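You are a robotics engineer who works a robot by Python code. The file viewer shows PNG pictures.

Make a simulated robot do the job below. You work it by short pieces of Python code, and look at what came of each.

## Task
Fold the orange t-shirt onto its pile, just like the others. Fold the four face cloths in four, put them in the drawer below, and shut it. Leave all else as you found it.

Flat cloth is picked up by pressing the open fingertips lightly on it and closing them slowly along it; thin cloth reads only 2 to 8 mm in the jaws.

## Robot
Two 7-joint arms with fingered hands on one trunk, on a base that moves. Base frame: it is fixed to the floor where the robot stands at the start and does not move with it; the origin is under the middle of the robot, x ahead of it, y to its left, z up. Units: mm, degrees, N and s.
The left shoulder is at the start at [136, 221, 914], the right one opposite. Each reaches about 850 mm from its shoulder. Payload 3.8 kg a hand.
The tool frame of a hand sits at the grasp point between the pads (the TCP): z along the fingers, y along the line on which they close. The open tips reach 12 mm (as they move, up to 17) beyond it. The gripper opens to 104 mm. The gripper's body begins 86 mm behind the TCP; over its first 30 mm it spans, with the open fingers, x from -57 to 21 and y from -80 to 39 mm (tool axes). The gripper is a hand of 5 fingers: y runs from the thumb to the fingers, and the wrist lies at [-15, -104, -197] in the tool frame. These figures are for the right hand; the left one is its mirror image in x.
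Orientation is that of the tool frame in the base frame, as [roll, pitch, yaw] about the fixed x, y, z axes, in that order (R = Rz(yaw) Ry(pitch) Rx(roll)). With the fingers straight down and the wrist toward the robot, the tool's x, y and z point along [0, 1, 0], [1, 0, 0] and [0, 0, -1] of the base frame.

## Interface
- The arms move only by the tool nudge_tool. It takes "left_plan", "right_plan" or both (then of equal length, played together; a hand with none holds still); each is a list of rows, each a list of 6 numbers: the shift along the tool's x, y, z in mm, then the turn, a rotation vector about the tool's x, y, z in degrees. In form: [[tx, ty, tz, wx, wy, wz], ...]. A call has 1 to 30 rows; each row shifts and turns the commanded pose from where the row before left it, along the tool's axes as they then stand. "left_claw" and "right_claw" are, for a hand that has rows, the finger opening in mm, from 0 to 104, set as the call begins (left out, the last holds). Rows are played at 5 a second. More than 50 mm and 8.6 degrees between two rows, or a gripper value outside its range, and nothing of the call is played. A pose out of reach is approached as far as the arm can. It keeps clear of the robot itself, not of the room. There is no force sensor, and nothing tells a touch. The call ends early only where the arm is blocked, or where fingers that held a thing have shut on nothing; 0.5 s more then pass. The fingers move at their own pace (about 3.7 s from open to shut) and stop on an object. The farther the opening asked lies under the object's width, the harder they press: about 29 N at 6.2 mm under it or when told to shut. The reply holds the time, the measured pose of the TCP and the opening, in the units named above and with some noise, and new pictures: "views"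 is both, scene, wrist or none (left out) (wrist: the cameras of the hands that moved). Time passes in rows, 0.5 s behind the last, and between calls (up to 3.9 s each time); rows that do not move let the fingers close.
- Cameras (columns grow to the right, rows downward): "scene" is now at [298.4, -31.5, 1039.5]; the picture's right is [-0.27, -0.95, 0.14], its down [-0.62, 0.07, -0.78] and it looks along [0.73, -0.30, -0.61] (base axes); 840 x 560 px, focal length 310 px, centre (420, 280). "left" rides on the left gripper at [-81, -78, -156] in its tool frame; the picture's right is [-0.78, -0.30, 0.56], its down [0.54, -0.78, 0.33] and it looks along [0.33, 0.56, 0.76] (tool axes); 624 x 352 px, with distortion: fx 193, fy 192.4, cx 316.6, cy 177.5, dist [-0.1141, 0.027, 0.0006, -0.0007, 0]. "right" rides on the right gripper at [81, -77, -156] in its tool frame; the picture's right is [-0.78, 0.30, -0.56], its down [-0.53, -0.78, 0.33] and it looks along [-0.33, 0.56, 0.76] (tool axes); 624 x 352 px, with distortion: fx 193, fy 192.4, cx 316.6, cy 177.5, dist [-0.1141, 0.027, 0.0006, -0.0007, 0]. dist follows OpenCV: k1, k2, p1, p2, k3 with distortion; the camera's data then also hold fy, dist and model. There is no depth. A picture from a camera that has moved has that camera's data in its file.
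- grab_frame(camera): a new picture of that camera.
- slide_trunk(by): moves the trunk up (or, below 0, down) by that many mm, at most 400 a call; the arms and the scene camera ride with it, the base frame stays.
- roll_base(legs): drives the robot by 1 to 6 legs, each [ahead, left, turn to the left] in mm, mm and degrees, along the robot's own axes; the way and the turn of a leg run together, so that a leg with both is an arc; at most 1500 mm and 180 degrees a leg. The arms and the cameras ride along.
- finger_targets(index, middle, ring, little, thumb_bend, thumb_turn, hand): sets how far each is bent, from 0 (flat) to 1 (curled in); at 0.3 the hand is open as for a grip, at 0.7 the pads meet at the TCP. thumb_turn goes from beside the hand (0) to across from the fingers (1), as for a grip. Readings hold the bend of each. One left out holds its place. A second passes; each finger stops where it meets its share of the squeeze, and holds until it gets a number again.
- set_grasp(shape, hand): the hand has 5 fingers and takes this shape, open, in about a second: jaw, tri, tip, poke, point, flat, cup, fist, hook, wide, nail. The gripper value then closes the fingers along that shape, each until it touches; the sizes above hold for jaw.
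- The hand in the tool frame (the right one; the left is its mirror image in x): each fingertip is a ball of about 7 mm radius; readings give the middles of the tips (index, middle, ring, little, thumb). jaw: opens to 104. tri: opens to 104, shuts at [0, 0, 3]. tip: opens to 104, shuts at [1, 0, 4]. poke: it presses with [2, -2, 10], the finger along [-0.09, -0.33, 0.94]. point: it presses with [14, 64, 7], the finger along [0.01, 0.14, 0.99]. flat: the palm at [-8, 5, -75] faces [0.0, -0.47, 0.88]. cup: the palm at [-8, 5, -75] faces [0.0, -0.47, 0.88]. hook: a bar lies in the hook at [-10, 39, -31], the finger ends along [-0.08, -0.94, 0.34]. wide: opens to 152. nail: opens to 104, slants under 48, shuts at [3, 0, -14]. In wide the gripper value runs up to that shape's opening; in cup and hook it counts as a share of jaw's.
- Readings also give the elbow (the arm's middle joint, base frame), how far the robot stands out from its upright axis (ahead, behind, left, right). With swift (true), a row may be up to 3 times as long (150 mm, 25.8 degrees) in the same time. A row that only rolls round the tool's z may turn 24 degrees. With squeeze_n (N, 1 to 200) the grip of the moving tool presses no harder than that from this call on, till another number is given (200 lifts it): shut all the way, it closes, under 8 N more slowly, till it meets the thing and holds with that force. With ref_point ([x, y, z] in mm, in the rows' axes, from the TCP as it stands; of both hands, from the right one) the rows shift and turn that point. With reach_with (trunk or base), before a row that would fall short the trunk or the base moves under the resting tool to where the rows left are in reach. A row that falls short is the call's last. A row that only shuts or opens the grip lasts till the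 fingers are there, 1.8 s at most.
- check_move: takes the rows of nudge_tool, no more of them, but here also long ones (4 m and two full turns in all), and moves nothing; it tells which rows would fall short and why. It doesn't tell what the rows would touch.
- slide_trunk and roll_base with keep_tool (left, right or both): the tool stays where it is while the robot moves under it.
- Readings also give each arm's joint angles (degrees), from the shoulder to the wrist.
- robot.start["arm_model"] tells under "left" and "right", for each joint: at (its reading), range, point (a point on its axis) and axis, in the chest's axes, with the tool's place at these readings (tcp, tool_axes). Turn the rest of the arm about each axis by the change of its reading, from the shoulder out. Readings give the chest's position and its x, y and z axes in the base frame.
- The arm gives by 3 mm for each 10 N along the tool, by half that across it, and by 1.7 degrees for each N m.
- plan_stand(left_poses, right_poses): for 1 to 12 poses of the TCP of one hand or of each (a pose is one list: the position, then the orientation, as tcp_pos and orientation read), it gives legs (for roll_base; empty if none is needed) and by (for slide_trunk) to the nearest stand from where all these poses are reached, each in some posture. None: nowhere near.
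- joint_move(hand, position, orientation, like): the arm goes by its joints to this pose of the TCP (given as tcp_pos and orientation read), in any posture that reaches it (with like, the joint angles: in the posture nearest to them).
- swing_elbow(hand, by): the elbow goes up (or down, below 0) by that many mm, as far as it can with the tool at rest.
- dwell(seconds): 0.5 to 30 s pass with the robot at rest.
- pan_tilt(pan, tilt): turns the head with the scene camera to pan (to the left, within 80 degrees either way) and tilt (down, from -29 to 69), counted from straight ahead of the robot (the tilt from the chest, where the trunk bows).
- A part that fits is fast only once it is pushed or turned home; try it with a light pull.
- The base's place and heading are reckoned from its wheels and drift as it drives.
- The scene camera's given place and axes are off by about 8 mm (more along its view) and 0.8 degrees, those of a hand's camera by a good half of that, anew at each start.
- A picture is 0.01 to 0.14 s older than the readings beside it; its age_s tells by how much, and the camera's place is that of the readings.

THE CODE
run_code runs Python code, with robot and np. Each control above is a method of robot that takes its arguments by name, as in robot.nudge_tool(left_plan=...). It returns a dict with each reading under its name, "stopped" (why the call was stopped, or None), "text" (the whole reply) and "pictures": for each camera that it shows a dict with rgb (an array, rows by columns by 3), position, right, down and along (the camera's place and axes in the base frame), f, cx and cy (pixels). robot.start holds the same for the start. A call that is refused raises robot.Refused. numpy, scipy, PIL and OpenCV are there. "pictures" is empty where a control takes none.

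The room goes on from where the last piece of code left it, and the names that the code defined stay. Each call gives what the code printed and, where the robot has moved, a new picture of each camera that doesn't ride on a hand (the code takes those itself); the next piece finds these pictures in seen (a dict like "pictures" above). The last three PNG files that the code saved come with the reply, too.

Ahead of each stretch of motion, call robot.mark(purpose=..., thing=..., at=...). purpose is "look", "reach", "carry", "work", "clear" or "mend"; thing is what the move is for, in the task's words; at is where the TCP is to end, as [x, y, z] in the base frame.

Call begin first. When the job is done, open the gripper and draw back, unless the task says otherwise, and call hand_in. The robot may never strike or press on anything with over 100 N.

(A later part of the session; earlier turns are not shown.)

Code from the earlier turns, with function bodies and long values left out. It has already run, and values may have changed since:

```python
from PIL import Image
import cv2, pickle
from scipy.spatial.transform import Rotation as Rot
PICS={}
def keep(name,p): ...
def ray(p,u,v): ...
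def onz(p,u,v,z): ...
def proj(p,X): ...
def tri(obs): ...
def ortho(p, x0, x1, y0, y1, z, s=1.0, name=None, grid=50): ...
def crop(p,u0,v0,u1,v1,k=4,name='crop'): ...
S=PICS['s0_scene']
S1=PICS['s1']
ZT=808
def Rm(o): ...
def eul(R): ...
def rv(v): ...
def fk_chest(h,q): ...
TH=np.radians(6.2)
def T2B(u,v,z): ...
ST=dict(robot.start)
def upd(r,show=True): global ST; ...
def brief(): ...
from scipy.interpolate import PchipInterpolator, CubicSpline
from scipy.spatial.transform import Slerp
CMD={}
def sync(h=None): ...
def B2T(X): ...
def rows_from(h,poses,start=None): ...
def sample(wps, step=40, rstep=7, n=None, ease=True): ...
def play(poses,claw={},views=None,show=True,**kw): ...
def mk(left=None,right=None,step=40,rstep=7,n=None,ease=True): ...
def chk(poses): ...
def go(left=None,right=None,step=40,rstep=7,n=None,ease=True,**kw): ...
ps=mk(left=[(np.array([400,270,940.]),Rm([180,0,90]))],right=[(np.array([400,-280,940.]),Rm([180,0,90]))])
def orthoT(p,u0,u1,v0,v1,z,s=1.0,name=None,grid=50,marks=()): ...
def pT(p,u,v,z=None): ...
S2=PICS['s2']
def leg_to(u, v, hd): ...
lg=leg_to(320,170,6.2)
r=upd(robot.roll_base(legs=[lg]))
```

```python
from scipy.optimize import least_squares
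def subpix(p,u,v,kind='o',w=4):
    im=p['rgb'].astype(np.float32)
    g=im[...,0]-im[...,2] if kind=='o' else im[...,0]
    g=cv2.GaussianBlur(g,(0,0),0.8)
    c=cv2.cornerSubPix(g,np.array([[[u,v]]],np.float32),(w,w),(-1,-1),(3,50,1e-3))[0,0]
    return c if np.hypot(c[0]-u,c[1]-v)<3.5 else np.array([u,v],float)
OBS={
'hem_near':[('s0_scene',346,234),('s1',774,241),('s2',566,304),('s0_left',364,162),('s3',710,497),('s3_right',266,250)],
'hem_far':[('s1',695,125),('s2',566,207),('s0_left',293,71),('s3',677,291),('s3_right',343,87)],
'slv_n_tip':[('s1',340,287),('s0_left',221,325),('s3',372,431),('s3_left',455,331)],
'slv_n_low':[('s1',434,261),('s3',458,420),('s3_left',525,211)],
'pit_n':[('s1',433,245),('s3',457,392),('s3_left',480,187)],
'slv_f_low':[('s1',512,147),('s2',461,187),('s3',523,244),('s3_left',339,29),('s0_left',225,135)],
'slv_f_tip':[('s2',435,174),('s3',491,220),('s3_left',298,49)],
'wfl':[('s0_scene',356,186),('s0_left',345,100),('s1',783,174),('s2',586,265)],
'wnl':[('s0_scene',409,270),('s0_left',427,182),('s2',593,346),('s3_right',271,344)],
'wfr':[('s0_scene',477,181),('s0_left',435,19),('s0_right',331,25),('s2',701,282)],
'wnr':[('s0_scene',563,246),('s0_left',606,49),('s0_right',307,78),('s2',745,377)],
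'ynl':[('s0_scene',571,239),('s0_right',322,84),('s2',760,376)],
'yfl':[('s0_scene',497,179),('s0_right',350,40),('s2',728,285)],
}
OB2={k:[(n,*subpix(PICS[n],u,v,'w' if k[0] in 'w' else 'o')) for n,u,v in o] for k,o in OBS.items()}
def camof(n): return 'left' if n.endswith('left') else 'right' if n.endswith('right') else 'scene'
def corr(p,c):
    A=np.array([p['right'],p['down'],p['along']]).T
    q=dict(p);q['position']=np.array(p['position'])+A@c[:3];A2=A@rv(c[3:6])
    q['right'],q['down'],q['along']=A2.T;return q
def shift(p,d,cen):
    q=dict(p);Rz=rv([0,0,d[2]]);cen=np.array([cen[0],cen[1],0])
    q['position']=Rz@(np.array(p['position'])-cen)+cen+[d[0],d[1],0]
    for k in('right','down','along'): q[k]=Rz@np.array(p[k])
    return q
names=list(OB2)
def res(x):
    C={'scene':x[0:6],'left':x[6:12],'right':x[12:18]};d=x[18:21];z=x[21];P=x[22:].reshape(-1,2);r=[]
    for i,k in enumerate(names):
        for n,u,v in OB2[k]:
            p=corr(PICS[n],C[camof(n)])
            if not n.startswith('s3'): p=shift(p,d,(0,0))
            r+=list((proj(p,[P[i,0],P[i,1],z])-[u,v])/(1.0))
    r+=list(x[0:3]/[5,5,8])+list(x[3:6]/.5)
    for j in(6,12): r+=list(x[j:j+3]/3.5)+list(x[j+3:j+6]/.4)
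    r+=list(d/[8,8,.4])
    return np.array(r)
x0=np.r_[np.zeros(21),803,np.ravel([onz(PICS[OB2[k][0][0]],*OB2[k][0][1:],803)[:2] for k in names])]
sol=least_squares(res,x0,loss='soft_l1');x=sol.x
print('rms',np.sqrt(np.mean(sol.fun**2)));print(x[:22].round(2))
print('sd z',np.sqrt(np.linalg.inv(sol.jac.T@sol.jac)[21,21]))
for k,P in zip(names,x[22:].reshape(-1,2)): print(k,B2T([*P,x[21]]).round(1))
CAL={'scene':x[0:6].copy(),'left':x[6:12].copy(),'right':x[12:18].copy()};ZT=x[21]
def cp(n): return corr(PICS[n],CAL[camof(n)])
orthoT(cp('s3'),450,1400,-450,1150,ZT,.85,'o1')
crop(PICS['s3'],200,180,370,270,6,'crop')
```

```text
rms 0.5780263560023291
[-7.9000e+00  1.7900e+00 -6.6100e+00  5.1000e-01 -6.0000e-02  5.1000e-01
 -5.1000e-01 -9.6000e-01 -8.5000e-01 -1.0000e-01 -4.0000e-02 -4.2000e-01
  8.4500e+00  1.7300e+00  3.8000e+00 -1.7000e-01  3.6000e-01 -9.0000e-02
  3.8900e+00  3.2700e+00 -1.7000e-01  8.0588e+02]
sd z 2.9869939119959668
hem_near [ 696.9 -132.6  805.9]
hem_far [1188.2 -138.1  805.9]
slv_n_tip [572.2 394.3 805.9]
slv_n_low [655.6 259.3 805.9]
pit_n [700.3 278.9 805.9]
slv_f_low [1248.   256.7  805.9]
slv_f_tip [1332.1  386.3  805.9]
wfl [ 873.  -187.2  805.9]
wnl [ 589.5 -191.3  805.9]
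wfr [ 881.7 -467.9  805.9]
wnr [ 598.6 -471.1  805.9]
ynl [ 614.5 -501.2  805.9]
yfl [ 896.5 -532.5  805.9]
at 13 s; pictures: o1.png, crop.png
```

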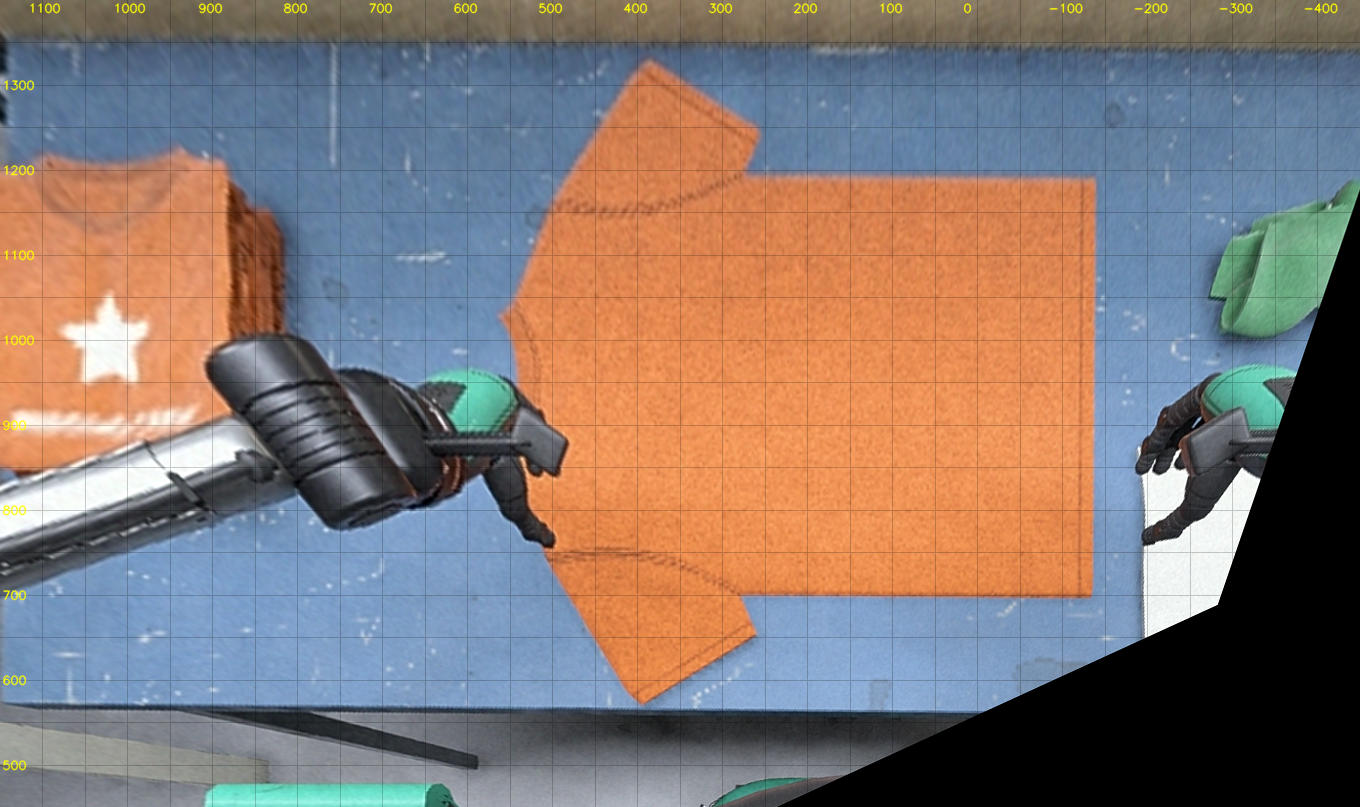

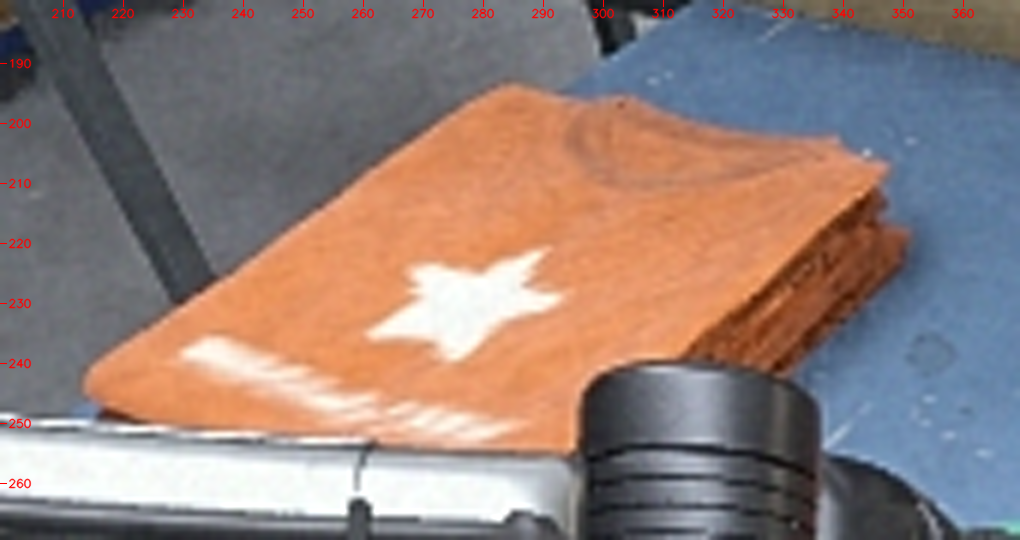

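```python
d0=x[18:21].copy()
def cpo(n): return shift(cp(n),d0,(0,0))
for n,o in dict(FL=[(cpo('s2'),264,162),(cp('s3'),283,194),(cpo('s1'),283,178)],FR=[(cpo('s2'),319.5,168),(cp('s3'),347.5,207),(cpo('s1'),338,169)],NL=[(cpo('s2'),211,196),(cp('s3'),213,243)],NR=[(cpo('s2'),274,208),(cpo('s1'),276,210)],star=[(cpo('s2'),262,186),(cp('s3'),277,230),(cpo('s1'),274,196)],neckR=[(cpo('s2'),312,166.5),(cp('s3'),338.5,202.5)],botFR=[(cpo('s2'),323.5,178.5),(cp('s3'),351,219),(cpo('s1'),344,181)],botNR=[(cpo('s2'),279,219),(cpo('s1'),284,224)]).items():
    X,e=tri(o);print(n,B2T(X).round(1),e)
a=orthoT(cpo('s2'),700,1250,700,1200,850,1.2);b=orthoT(cp('s3'),700,1250,700,1200,850,1.2)
Image.fromarray(np.hstack([a,b])).save('o1.png')
def OT(yaw=0,pitch=0,roll=0):
    # fingers down; yaw about z in the table's axes; pitch>0 tips the fingers toward the hand's front; roll about the closing axis
    return rv([0,0,np.degrees(TH)+yaw])@rv([0,-pitch,0])@rv([roll,0,0])@Rm([180,0,90])
def P(u,v,z,yaw=0,pitch=0,roll=0): return (T2B(u,v,z),OT(yaw,pitch,roll))
# same path relative to the robot as after rolling back 125
ps=mk(left=[P(610,385,830,-10),P(530,385,840,-10),P(730,385,990,-10,-10),P(930,385,835,-10,-20)],right=[P(728,-108,830),P(648,-108,840),P(730,-108,890,0,-10),P(810,-108,835,0,-20)],step=48,rstep=8)
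print(len(ps['left']));r=chk(ps)
```

```text
FL [1114.9 1081.1  866. ] [2.2, 0.9, 1.8]
FR [1145.7  831.7  854.8] [1.1, 1.0, 0.4]
NL [ 806.5 1054.8  874.2] [0.1, 0.1]
NR [838.3 825.9 845.7] [0.2, 0.2]
star [952.2 963.3 851.4] [1.8, 1.4, 1.3]
neckR [1167.6  884.9  847.4] [1.4, 1.4]
botFR [1141.6  822.9  812.3] [1.6, 1.6, 0.5]
botNR [836.4 821.8 802.8] [0.3, 0.3]
23
left hand would fall short: row 8, 9, 10, 11, 12, 13 (row 8: joint 4 at its end (1 is at the shoulder); short by 18.0 mm and 0.0 degrees; another posture of the arm reaches the last pose; with reach_with the robot looks for a place from which the rows are in reach)
left fingertips at the last pose, as now bent (base frame): [[910.0, 474.0, 822.0], [911.0, 491.0, 822.0], [914.0, 507.0, 826.0], [921.0, 521.0, 836.0], [849.0, 484.0, 845.0]]
right fingertips at the last pose, as now bent (base frame): [[843.0, -12.0, 821.0], [845.0, -28.0, 821.0], [849.0, -44.0, 825.0], [856.0, -58.0, 835.0], [783.0, -24.0, 844.0]]
at 13 s; pictures: scene, o1.png
```

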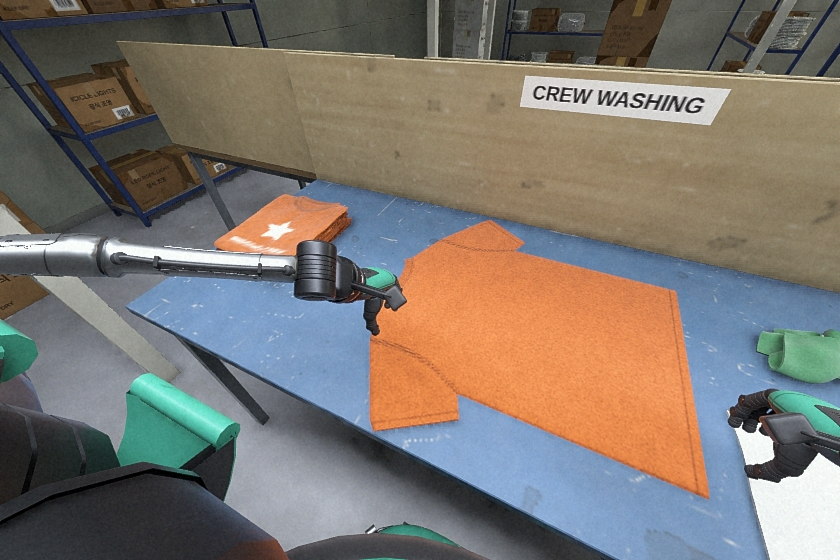

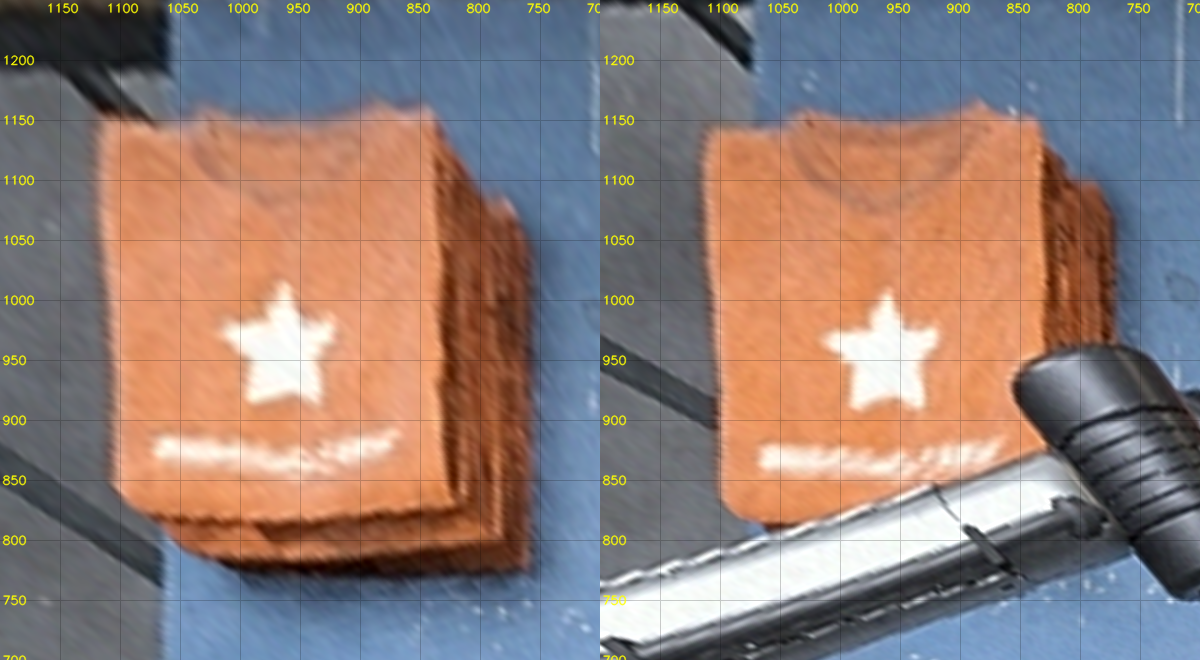

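```python
def tips(h):
    R_=Rm(ST[h+'_orientation']);return B2T(np.array(ST[h+'_fingertips'])@R_.T+ST[h+'_tcp_pos'])
def shots(name,r=None,cams=('left','right'),save=True):
    ims=[]
    for c in cams:
        p=(r['pictures'][c] if r and c in r.get('pictures',{}) else robot.grab_frame(camera=c)['pictures'][c])
        PICS[name+('' if c=='scene' else '_'+c)]=p
        if c!='scene': ims.append(cv2.resize(p['rgb'][60:352,140:500],None,fx=2,fy=2,interpolation=cv2.INTER_CUBIC))
    if ims and save: Image.fromarray(np.hstack(ims)).save('hands.png')
robot.mark(purpose='reach',thing='orange t-shirt',at=list(T2B(610,385,817)))
r=go(left=[P(625,392,865,-12),P(611,386,828,-14)],right=[P(727,-110,865),P(727,-108,828)],claw={'left':32,'right':32},views='wrist')
shots('g1',r,('left','right','scene'))
for h in('left','right'): print(h,tips(h).round(1),ST[h+'_bend'])
a=orthoT(cp('g1_left'),520,760,260,500,ZT,2.5,marks=tips('left'));b=orthoT(cp('g1_right'),620,860,-200,40,ZT,2.5,marks=tips('right'))
Image.fromarray(np.hstack([a,b])).save('o1.png')
```

```text
left T [609.7 385.9 829.4] err [-1.2 -0.2  1.4] rot 0.3 gap 30.9 q [  70.   80. -123.  136.   -3.  -46.   86.] elb [ 404.  672. 1217.] t 15.6
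right T [ 724.7 -108.9  828.2] err [-2.2 -1.1  0.2] rot 0.2 gap 29.4 q [-11.  47. -12. 118.  20. -57.  35.] elb [ 323. -264. 1056.] t 15.6
left [[630.1 374.5 826.2]
 [634.5 391.2 825.2]
 [639.7 406.2 829.6]
 [645.7 420.2 841.3]
 [586.1 391.  826.8]] [0.58, 0.58, 0.57, 0.57, 0.58, 1.0]
right [[ 747.6 -103.1  825. ]
 [ 747.  -119.8  825.3]
 [ 748.  -135.7  828.2]
 [ 749.8 -151.8  840.8]
 [ 702.2 -108.6  825.4]] [0.57, 0.58, 0.58, 0.57, 0.59, 1.0]
at 16 s; pictures: scene, hands.png, o1.png
```

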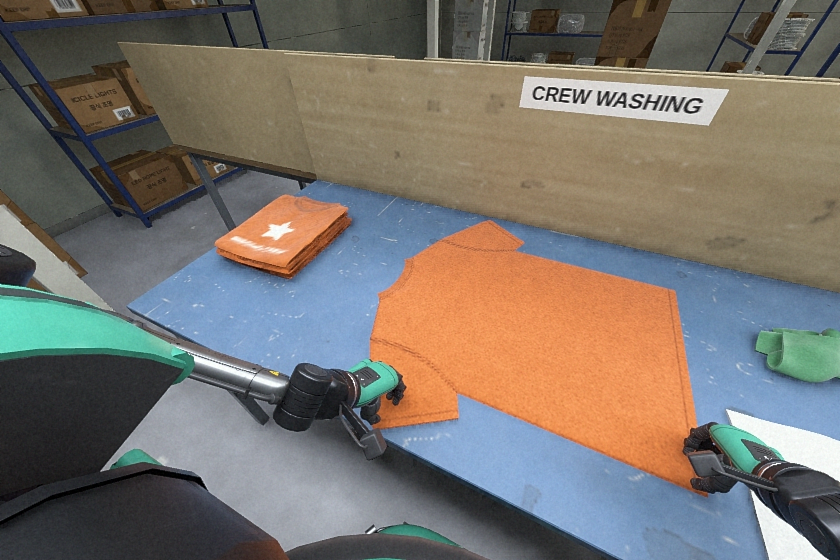

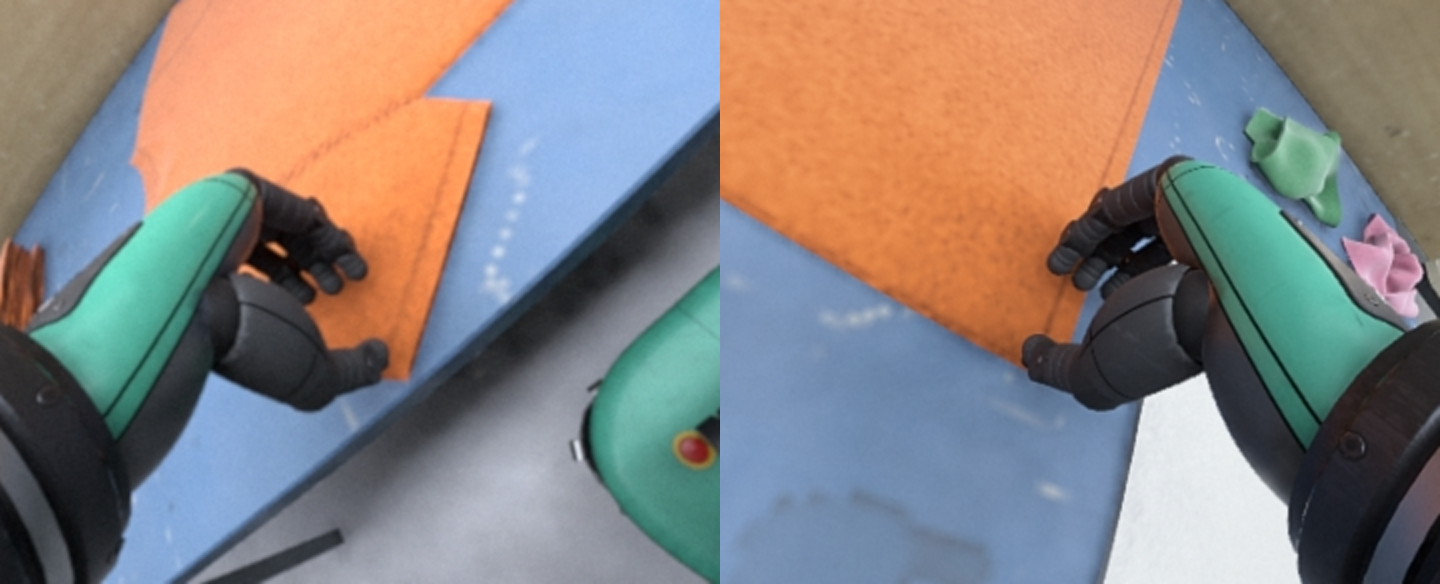

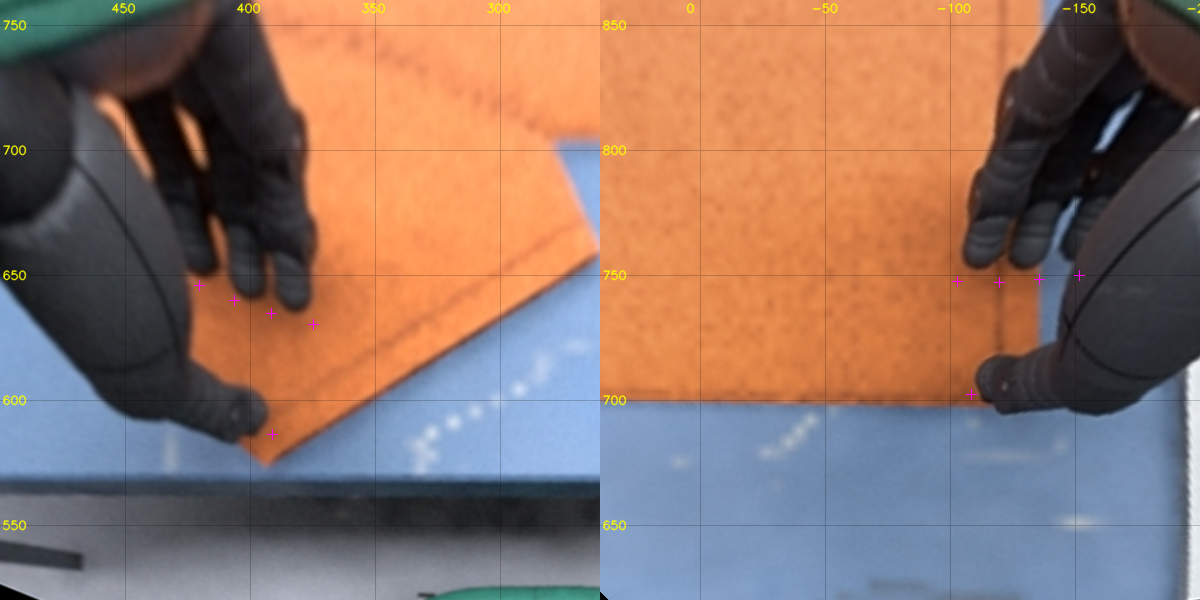

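```python
def info(h):
    e=np.array(ST[h+'_tcp_pos'])-CMD[h][0]
    rr=Rot.from_matrix(CMD[h][1].T@Rm(ST[h+'_orientation'])).as_rotvec(degrees=True)
    print(h,'cmd',B2T(CMD[h][0]).round(1),'err',e.round(1),'rot',rr.round(1),'gap',ST[h+'_finger_gap'],'tipz',np.array(ST[h+'_fingertips'])[:,2],'tipy',np.array(ST[h+'_fingertips'])[:,1],'abs z',tips(h)[:,2].round(1))
go(left=[P(612,386,818,-14)],right=[P(733,-108,819)],n=2,show=False)
info('left');info('right')
go(left=[P(612,386,814,-14)],right=[P(733,-108,815)],n=1,show=False)
info('left');info('right')
```

```text
left cmd [612. 386. 818.] err [-1.1 -1.2  1.4] rot [-0.3 -0.   0.1] gap 30.9 tipz [  3.3   4.3  -0.1 -11.8   2.5] tipy [ 22.5  22.7  24.1  26.6 -24.2] abs z [816.2 815.2 819.6 831.3 816.8]
right cmd [ 733. -108.  819.] err [-2.  -1.2  1. ] rot [-0.2  0.1  0.2] gap 29.4 tipz [  3.3   3.    0.  -12.6   2.7] tipy [ 22.9  22.3  23.4  25.2 -22.5] abs z [816.8 817.1 820.  832.6 817.2]
left cmd [612. 386. 814.] err [-0.9 -1.4  2.7] rot [-0.5 -0.   0.1] gap 31.4 tipz [  3.3   4.3  -0.1 -11.8   2.5] tipy [ 22.5  22.7  24.1  26.6 -24.2] abs z [813.6 812.6 817.  828.7 814. ]
right cmd [ 733. -108.  815.] err [-2.2 -1.   1.1] rot [-0.2  0.1  0.2] gap 29.4 tipz [  3.3   3.    0.  -12.6   2.7] tipy [ 22.9  22.3  23.4  25.2 -22.5] abs z [812.9 813.2 816.1 828.7 813.3]
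at 17 s; pictures: scene
```

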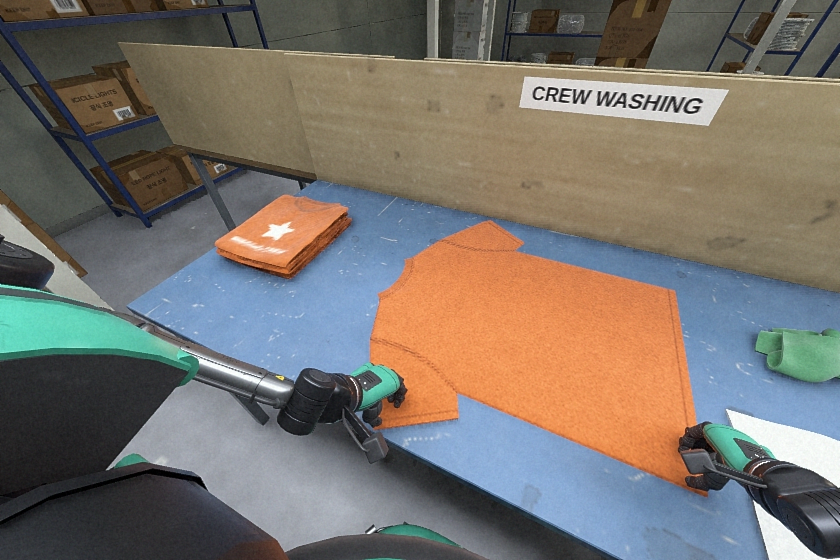

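```python
go(left=[P(612,386,812.5,-14)],right=[P(733,-108,811)],n=1,show=False)
info('left');info('right')
```

```text
left cmd [612.  386.  812.5] err [-1.3 -1.3  3.8] rot [-0.6 -0.1  0.1] gap 33.2 tipz [  4.5   2.8  -0.1 -11.8   2.5] tipy [ 23.4  22.7  24.1  26.6 -24.2] abs z [812.1 813.7 816.6 828.3 813.5]
right cmd [ 733. -108.  811.] err [-1.7 -0.8  4. ] rot [-0.4  0.1  0.2] gap 29.7 tipz [  3.3   3.    0.  -12.6   3. ] tipy [ 22.9  22.3  23.4  25.2 -24.2] abs z [811.9 812.1 815.1 827.7 811.8]
at 18 s; pictures: scene
```

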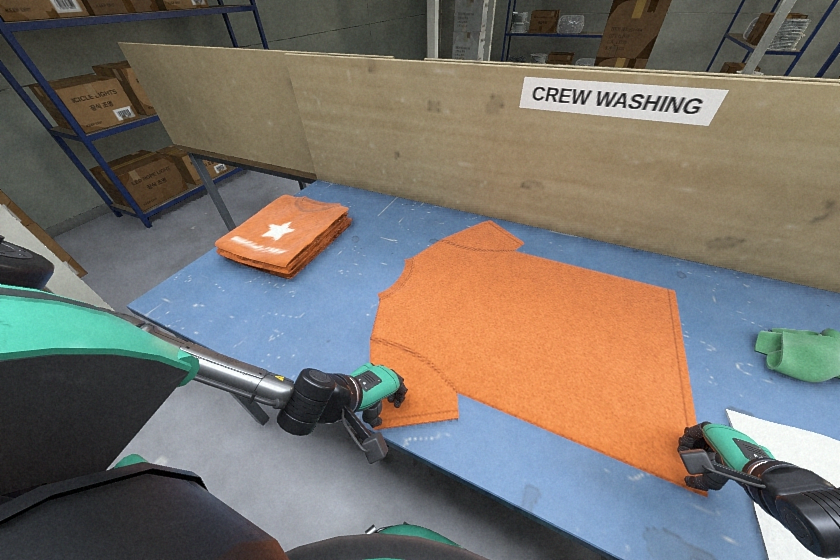

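```python
def grip(claw,n=1,views='wrist',**kw):
    return play({h:[CMD[h]]*n for h in claw},claw=claw,views=views,show=False,**kw)
robot.mark(purpose='work',thing='orange t-shirt',at=list(T2B(612,386,816)))
r=grip({'left':0,'right':0})
info('left');info('right');print(ST['clock'])
shots('g2',r)
```

```text
left cmd [612.  386.  812.5] err [-0.5 -1.1  3.5] rot [-0.5 -0.   0.1] gap 0.0 tipz [  4.    3.4   1.3 -12.6   1.3] tipy [2.4 1.7 0.5 1.4 0.2] abs z [812.  812.6 814.7 828.6 814.7]
right cmd [ 733. -108.  811.] err [-1.3 -0.6  4.2] rot [-0.5  0.1  0.2] gap 0.0 tipz [  4.    3.6   1.8 -12.    2.8] tipy [ 4.7  3.7  0.   2.2 -6.2] abs z [811.3 811.6 813.4 827.1 812.3]
20.4
at 20 s; pictures: scene, hands.png
```

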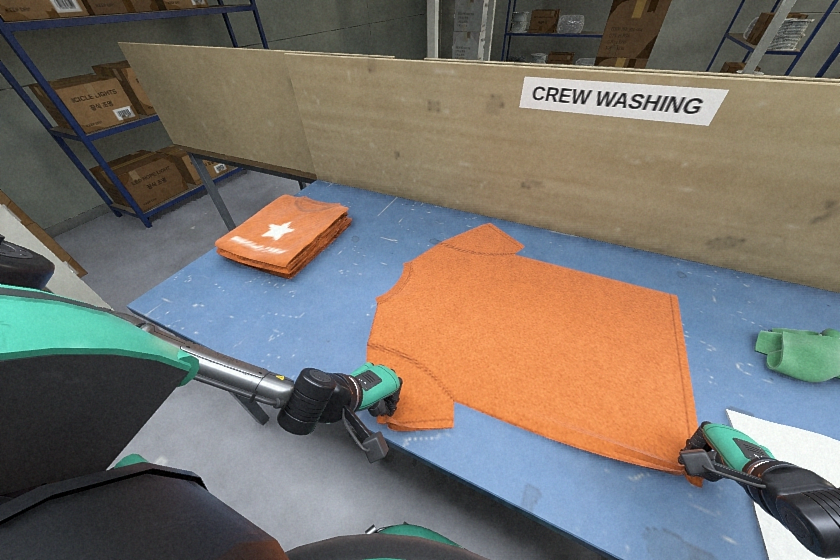

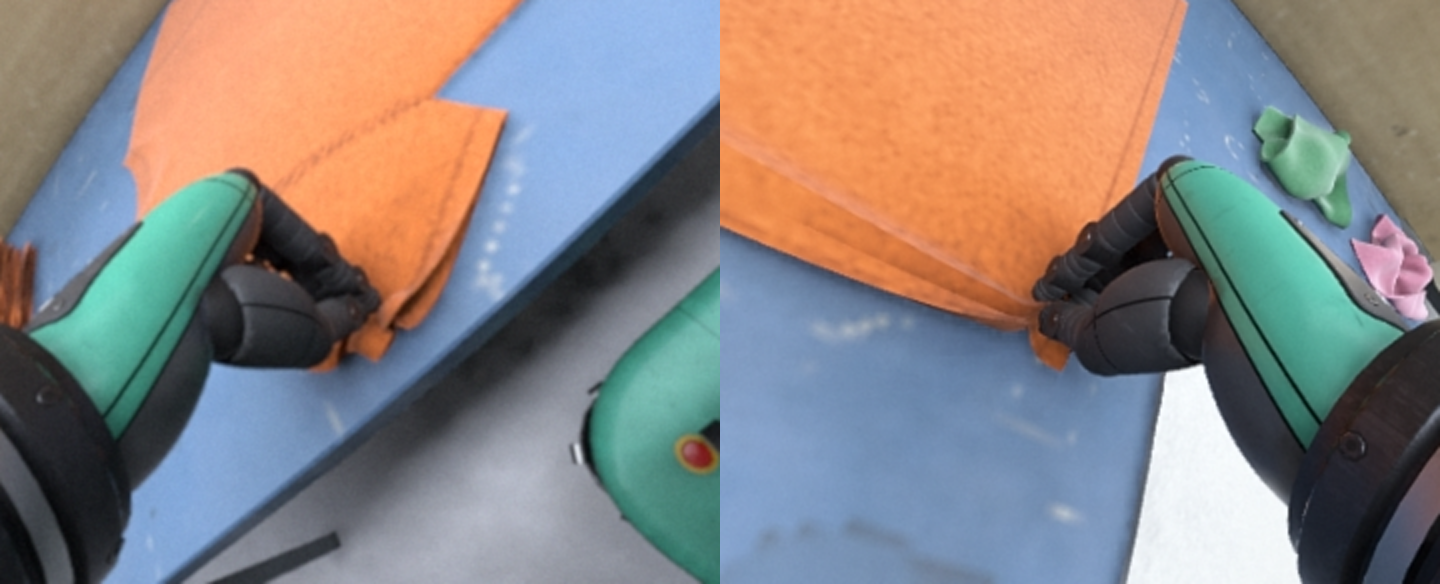

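```python
a=crop(PICS['g2_left'],270,160,390,260,6,None);b=crop(PICS['g2_right'],245,160,365,260,6,None)
r=go(left=[P(605,386,835,-14),P(590,386,850,-14)],right=[P(726,-108,833),P(711,-108,845)],step=15,views='wrist',show=False)
info('left');info('right')
shots('g3',r,('left','right','scene'),save=False)
c=crop(PICS['g3_left'],270,160,390,260,6,None);d=crop(PICS['g3_right'],245,160,365,260,6,None)
Image.fromarray(np.vstack([np.hstack([a,b]),np.hstack([c,d])])).save('hands.png')
```

```text
left cmd [590. 386. 850.] err [-0.7 -1.2  1.4] rot [-0.3  0.1  0.1] gap 0.0 tipz [  4.4   3.5   0.2 -12.1   1.3] tipy [3.  2.1 3.9 4.2 0.2] abs z [847.  847.9 851.3 863.6 850.1]
right cmd [ 711. -108.  845.] err [-1.9 -1.4  0.5] rot [-0.2  0.1  0.1] gap 0.0 tipz [  4.    4.1   1.8 -12.    2.8] tipy [ 4.7  4.2  0.   2.2 -6.2] abs z [841.5 841.4 843.7 857.4 842.7]
at 22 s; pictures: scene, hands.png
```

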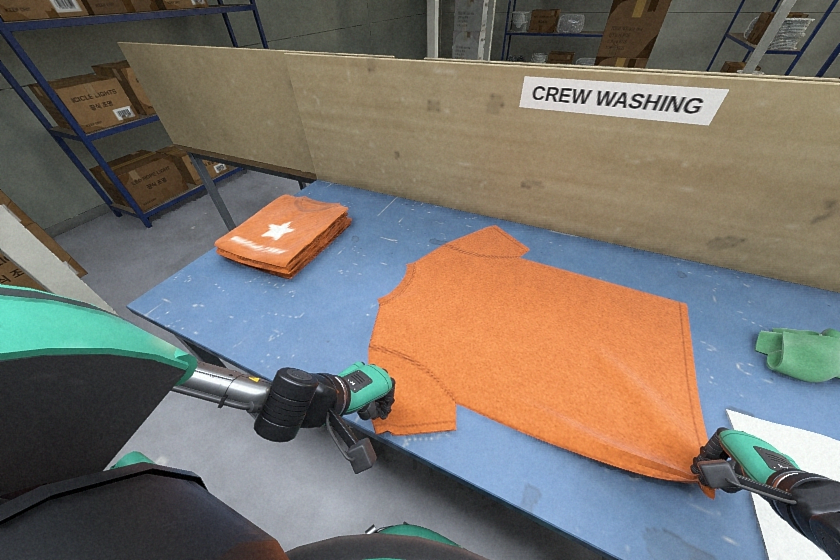

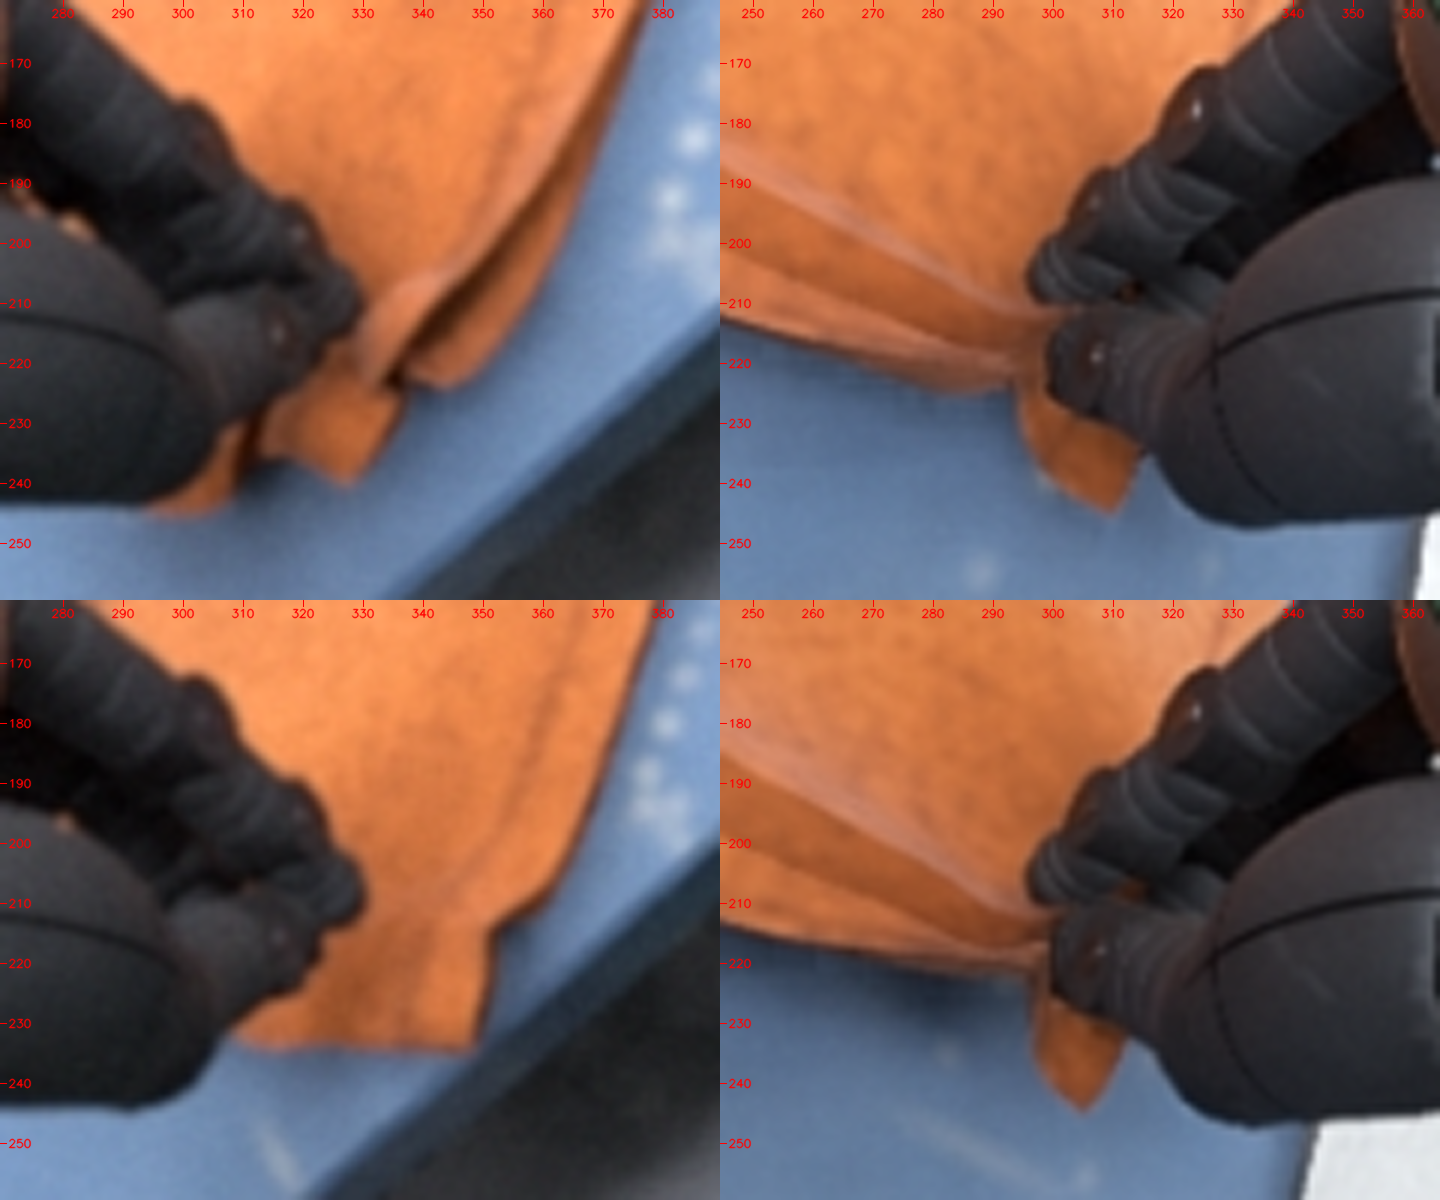

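```python
a=orthoT(cp('g3_left'),520,800,230,520,ZT,2.5,marks=tips('left'));b=orthoT(cp('g3'),520,800,230,520,ZT,2.5)
Image.fromarray(np.hstack([a,b])).save('o1.png')
orthoT(cp('g3'),450,1400,-300,700,ZT,.85,'o2')
print(ST['left_bend'],ST['right_bend'],ST['left_fingertips'],ST['right_fingertips'])
```

```text
[0.7, 0.71, 0.71, 0.71, 0.71, 1.0] [0.68, 0.71, 0.72, 0.72, 0.7, 1.0] [[-7.7, 3.0, 4.4], [10.9, 2.1, 3.5], [27.0, 3.9, 0.2], [41.7, 4.2, -12.1], [0.4, 0.2, 1.3]] [[7.3, 4.7, 4.0], [-12.7, 4.2, 4.1], [-26.5, 0.0, 1.8], [-42.6, 2.2, -12.0], [-1.8, -6.2, 2.8]]
at 22 s; pictures: o1.png, o2.png
```

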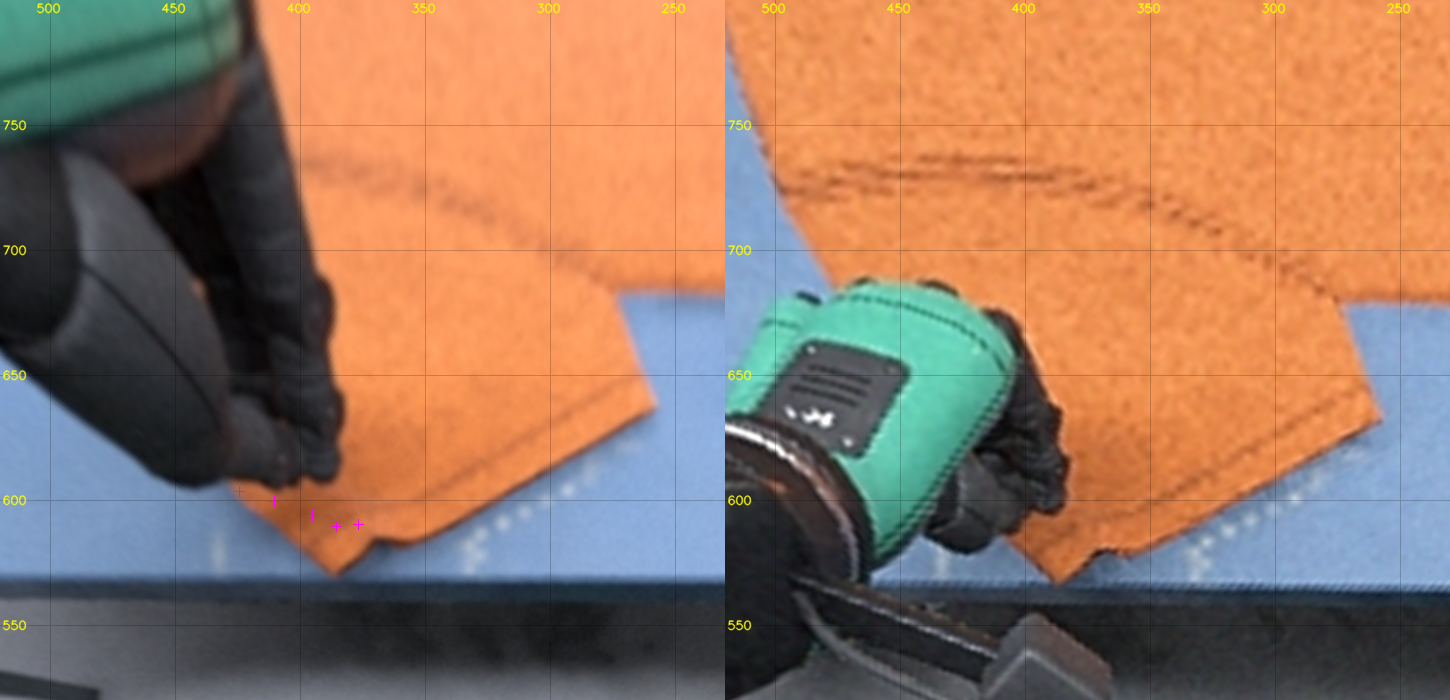

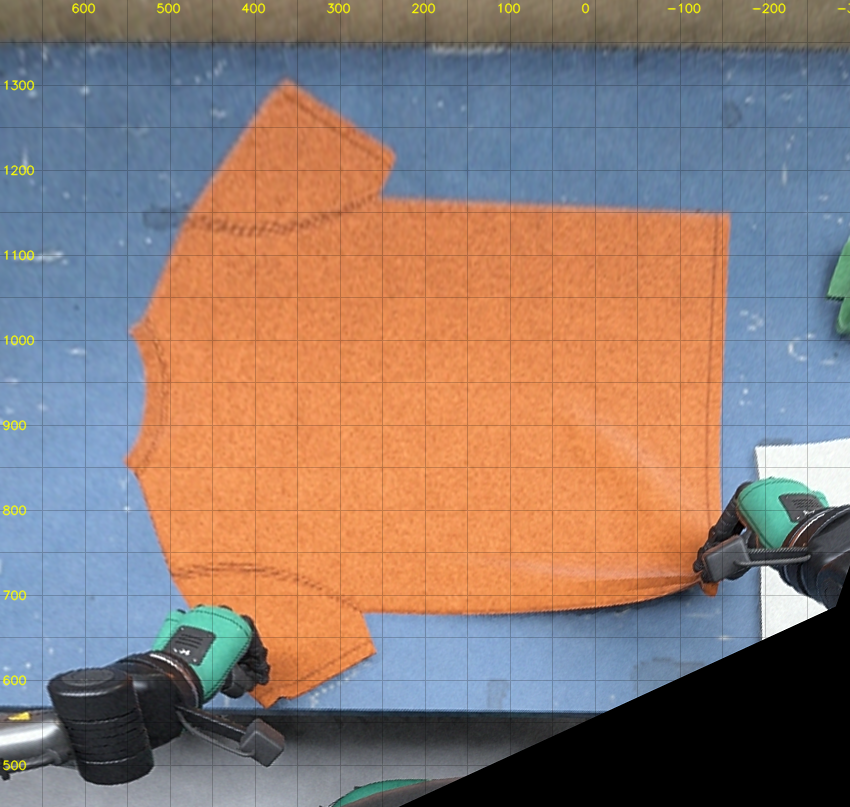

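```python
def pinch(h):
    t=np.array(ST[h+'_fingertips']);return np.linalg.norm(t[:2]-t[4],axis=1).round(1)
robot.mark(purpose='mend',thing='orange t-shirt',at=list(T2B(619,382,816)))
ps=mk(left=[P(612,383,842,-10,2.5),P(620,382,828,-10,2.5),P(620,382,812.5,-10,2.5)],n=10)
r=play(ps,claw={'left':44},views='wrist',show=False)
info('left');shots('g4',r,('left',),save=False)
r=grip({'left':0},squeeze_n=12)
info('left');print(pinch('left'),pinch('right'),ST['clock'])
shots('g5',r,('left',),save=False)
a=crop(PICS['g4_left'],270,160,390,270,6,None);b=crop(PICS['g5_left'],270,160,390,270,6,None)
Image.fromarray(np.hstack([a,b])).save('hands.png')
```

```text
left cmd [620.  382.  812.5] err [-1.3 -1.4  4.7] rot [ 0.  0. -0.] gap 43.7 tipz [  3.7   4.4   0.2 -12.    2.5] tipy [ 28.5  29.3  28.9  30.6 -30.5] abs z [814.7 814.1 818.3 830.5 813.4]
left cmd [620.  382.  812.5] err [-0.3 -1.6  5. ] rot [-0.1  0.1  0.1] gap 0.0 tipz [  4.2   5.2   0.2 -12.    3.9] tipy [ 1.4  1.  -1.1  1.5 -9.9] abs z [813.4 812.4 817.3 829.6 813.2]
[14.4 14.9] [14.2 15.1] 27.0
at 27 s; pictures: scene, hands.png
```

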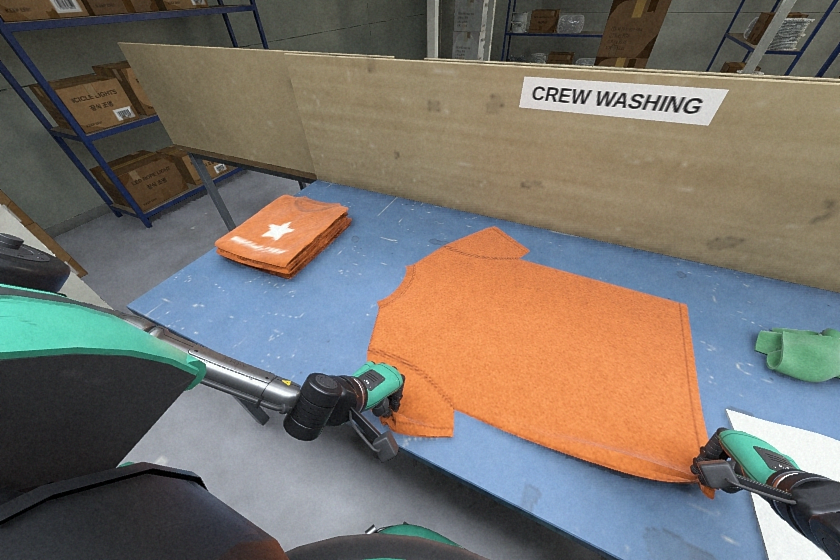

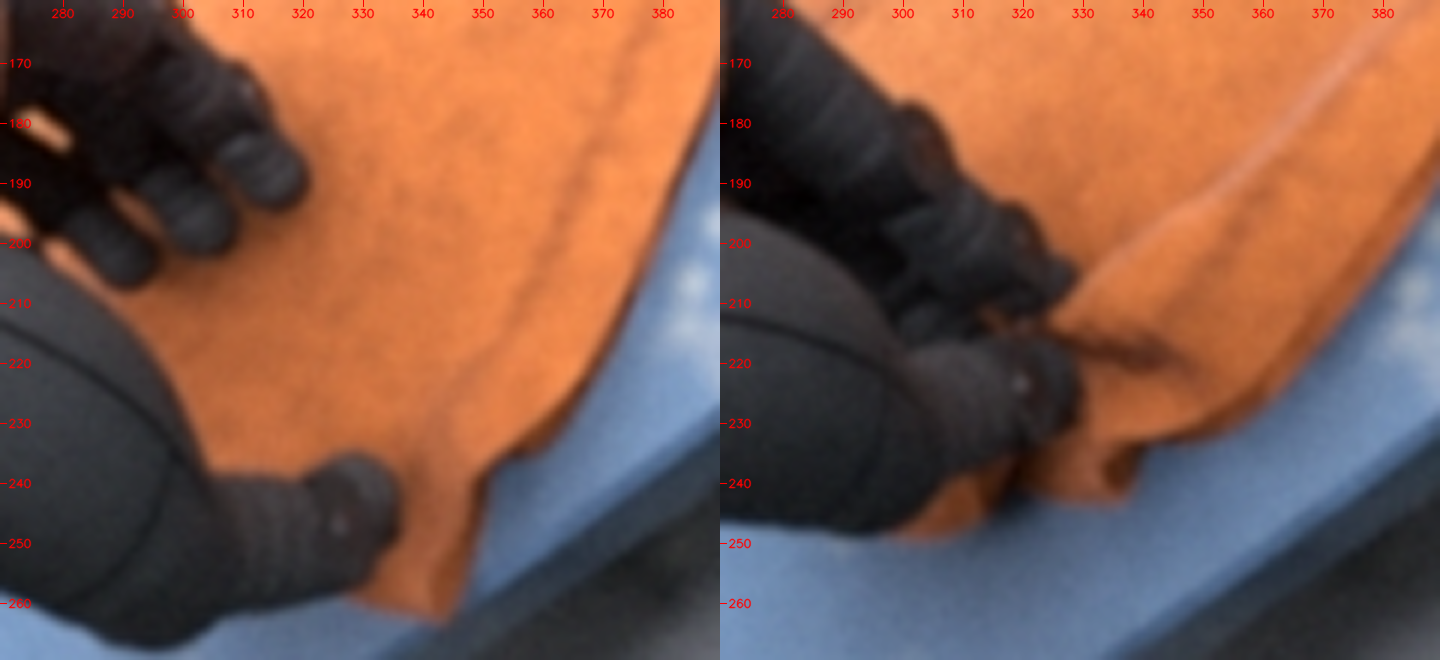

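```python
robot.mark(purpose='work',thing='orange t-shirt',at=list(T2B(585,384,850)))
r=go(left=[P(614,383,833,-10,2.5),P(585,386,850,-10,2.5)],step=15,views='wrist',show=False)
info('left');print(pinch('left'),pinch('right'))
shots('g6',r,('left','right','scene'))
orthoT(cp('g6'),450,1400,-300,700,ZT,.85,'o2')
```

```text
left cmd [585. 386. 850.] err [-1.2 -0.3  2. ] rot [-0.1  0.1  0. ] gap 0.0 tipz [  4.4   5.5   0.2 -12.    3.9] tipy [ 1.6 -0.7 -1.1  1.5 -9.9] abs z [847.7 846.5 851.8 864.1 847.7]
[14.2 13.8] [13.6 14. ]
at 29 s; pictures: scene, hands.png, o2.png
```

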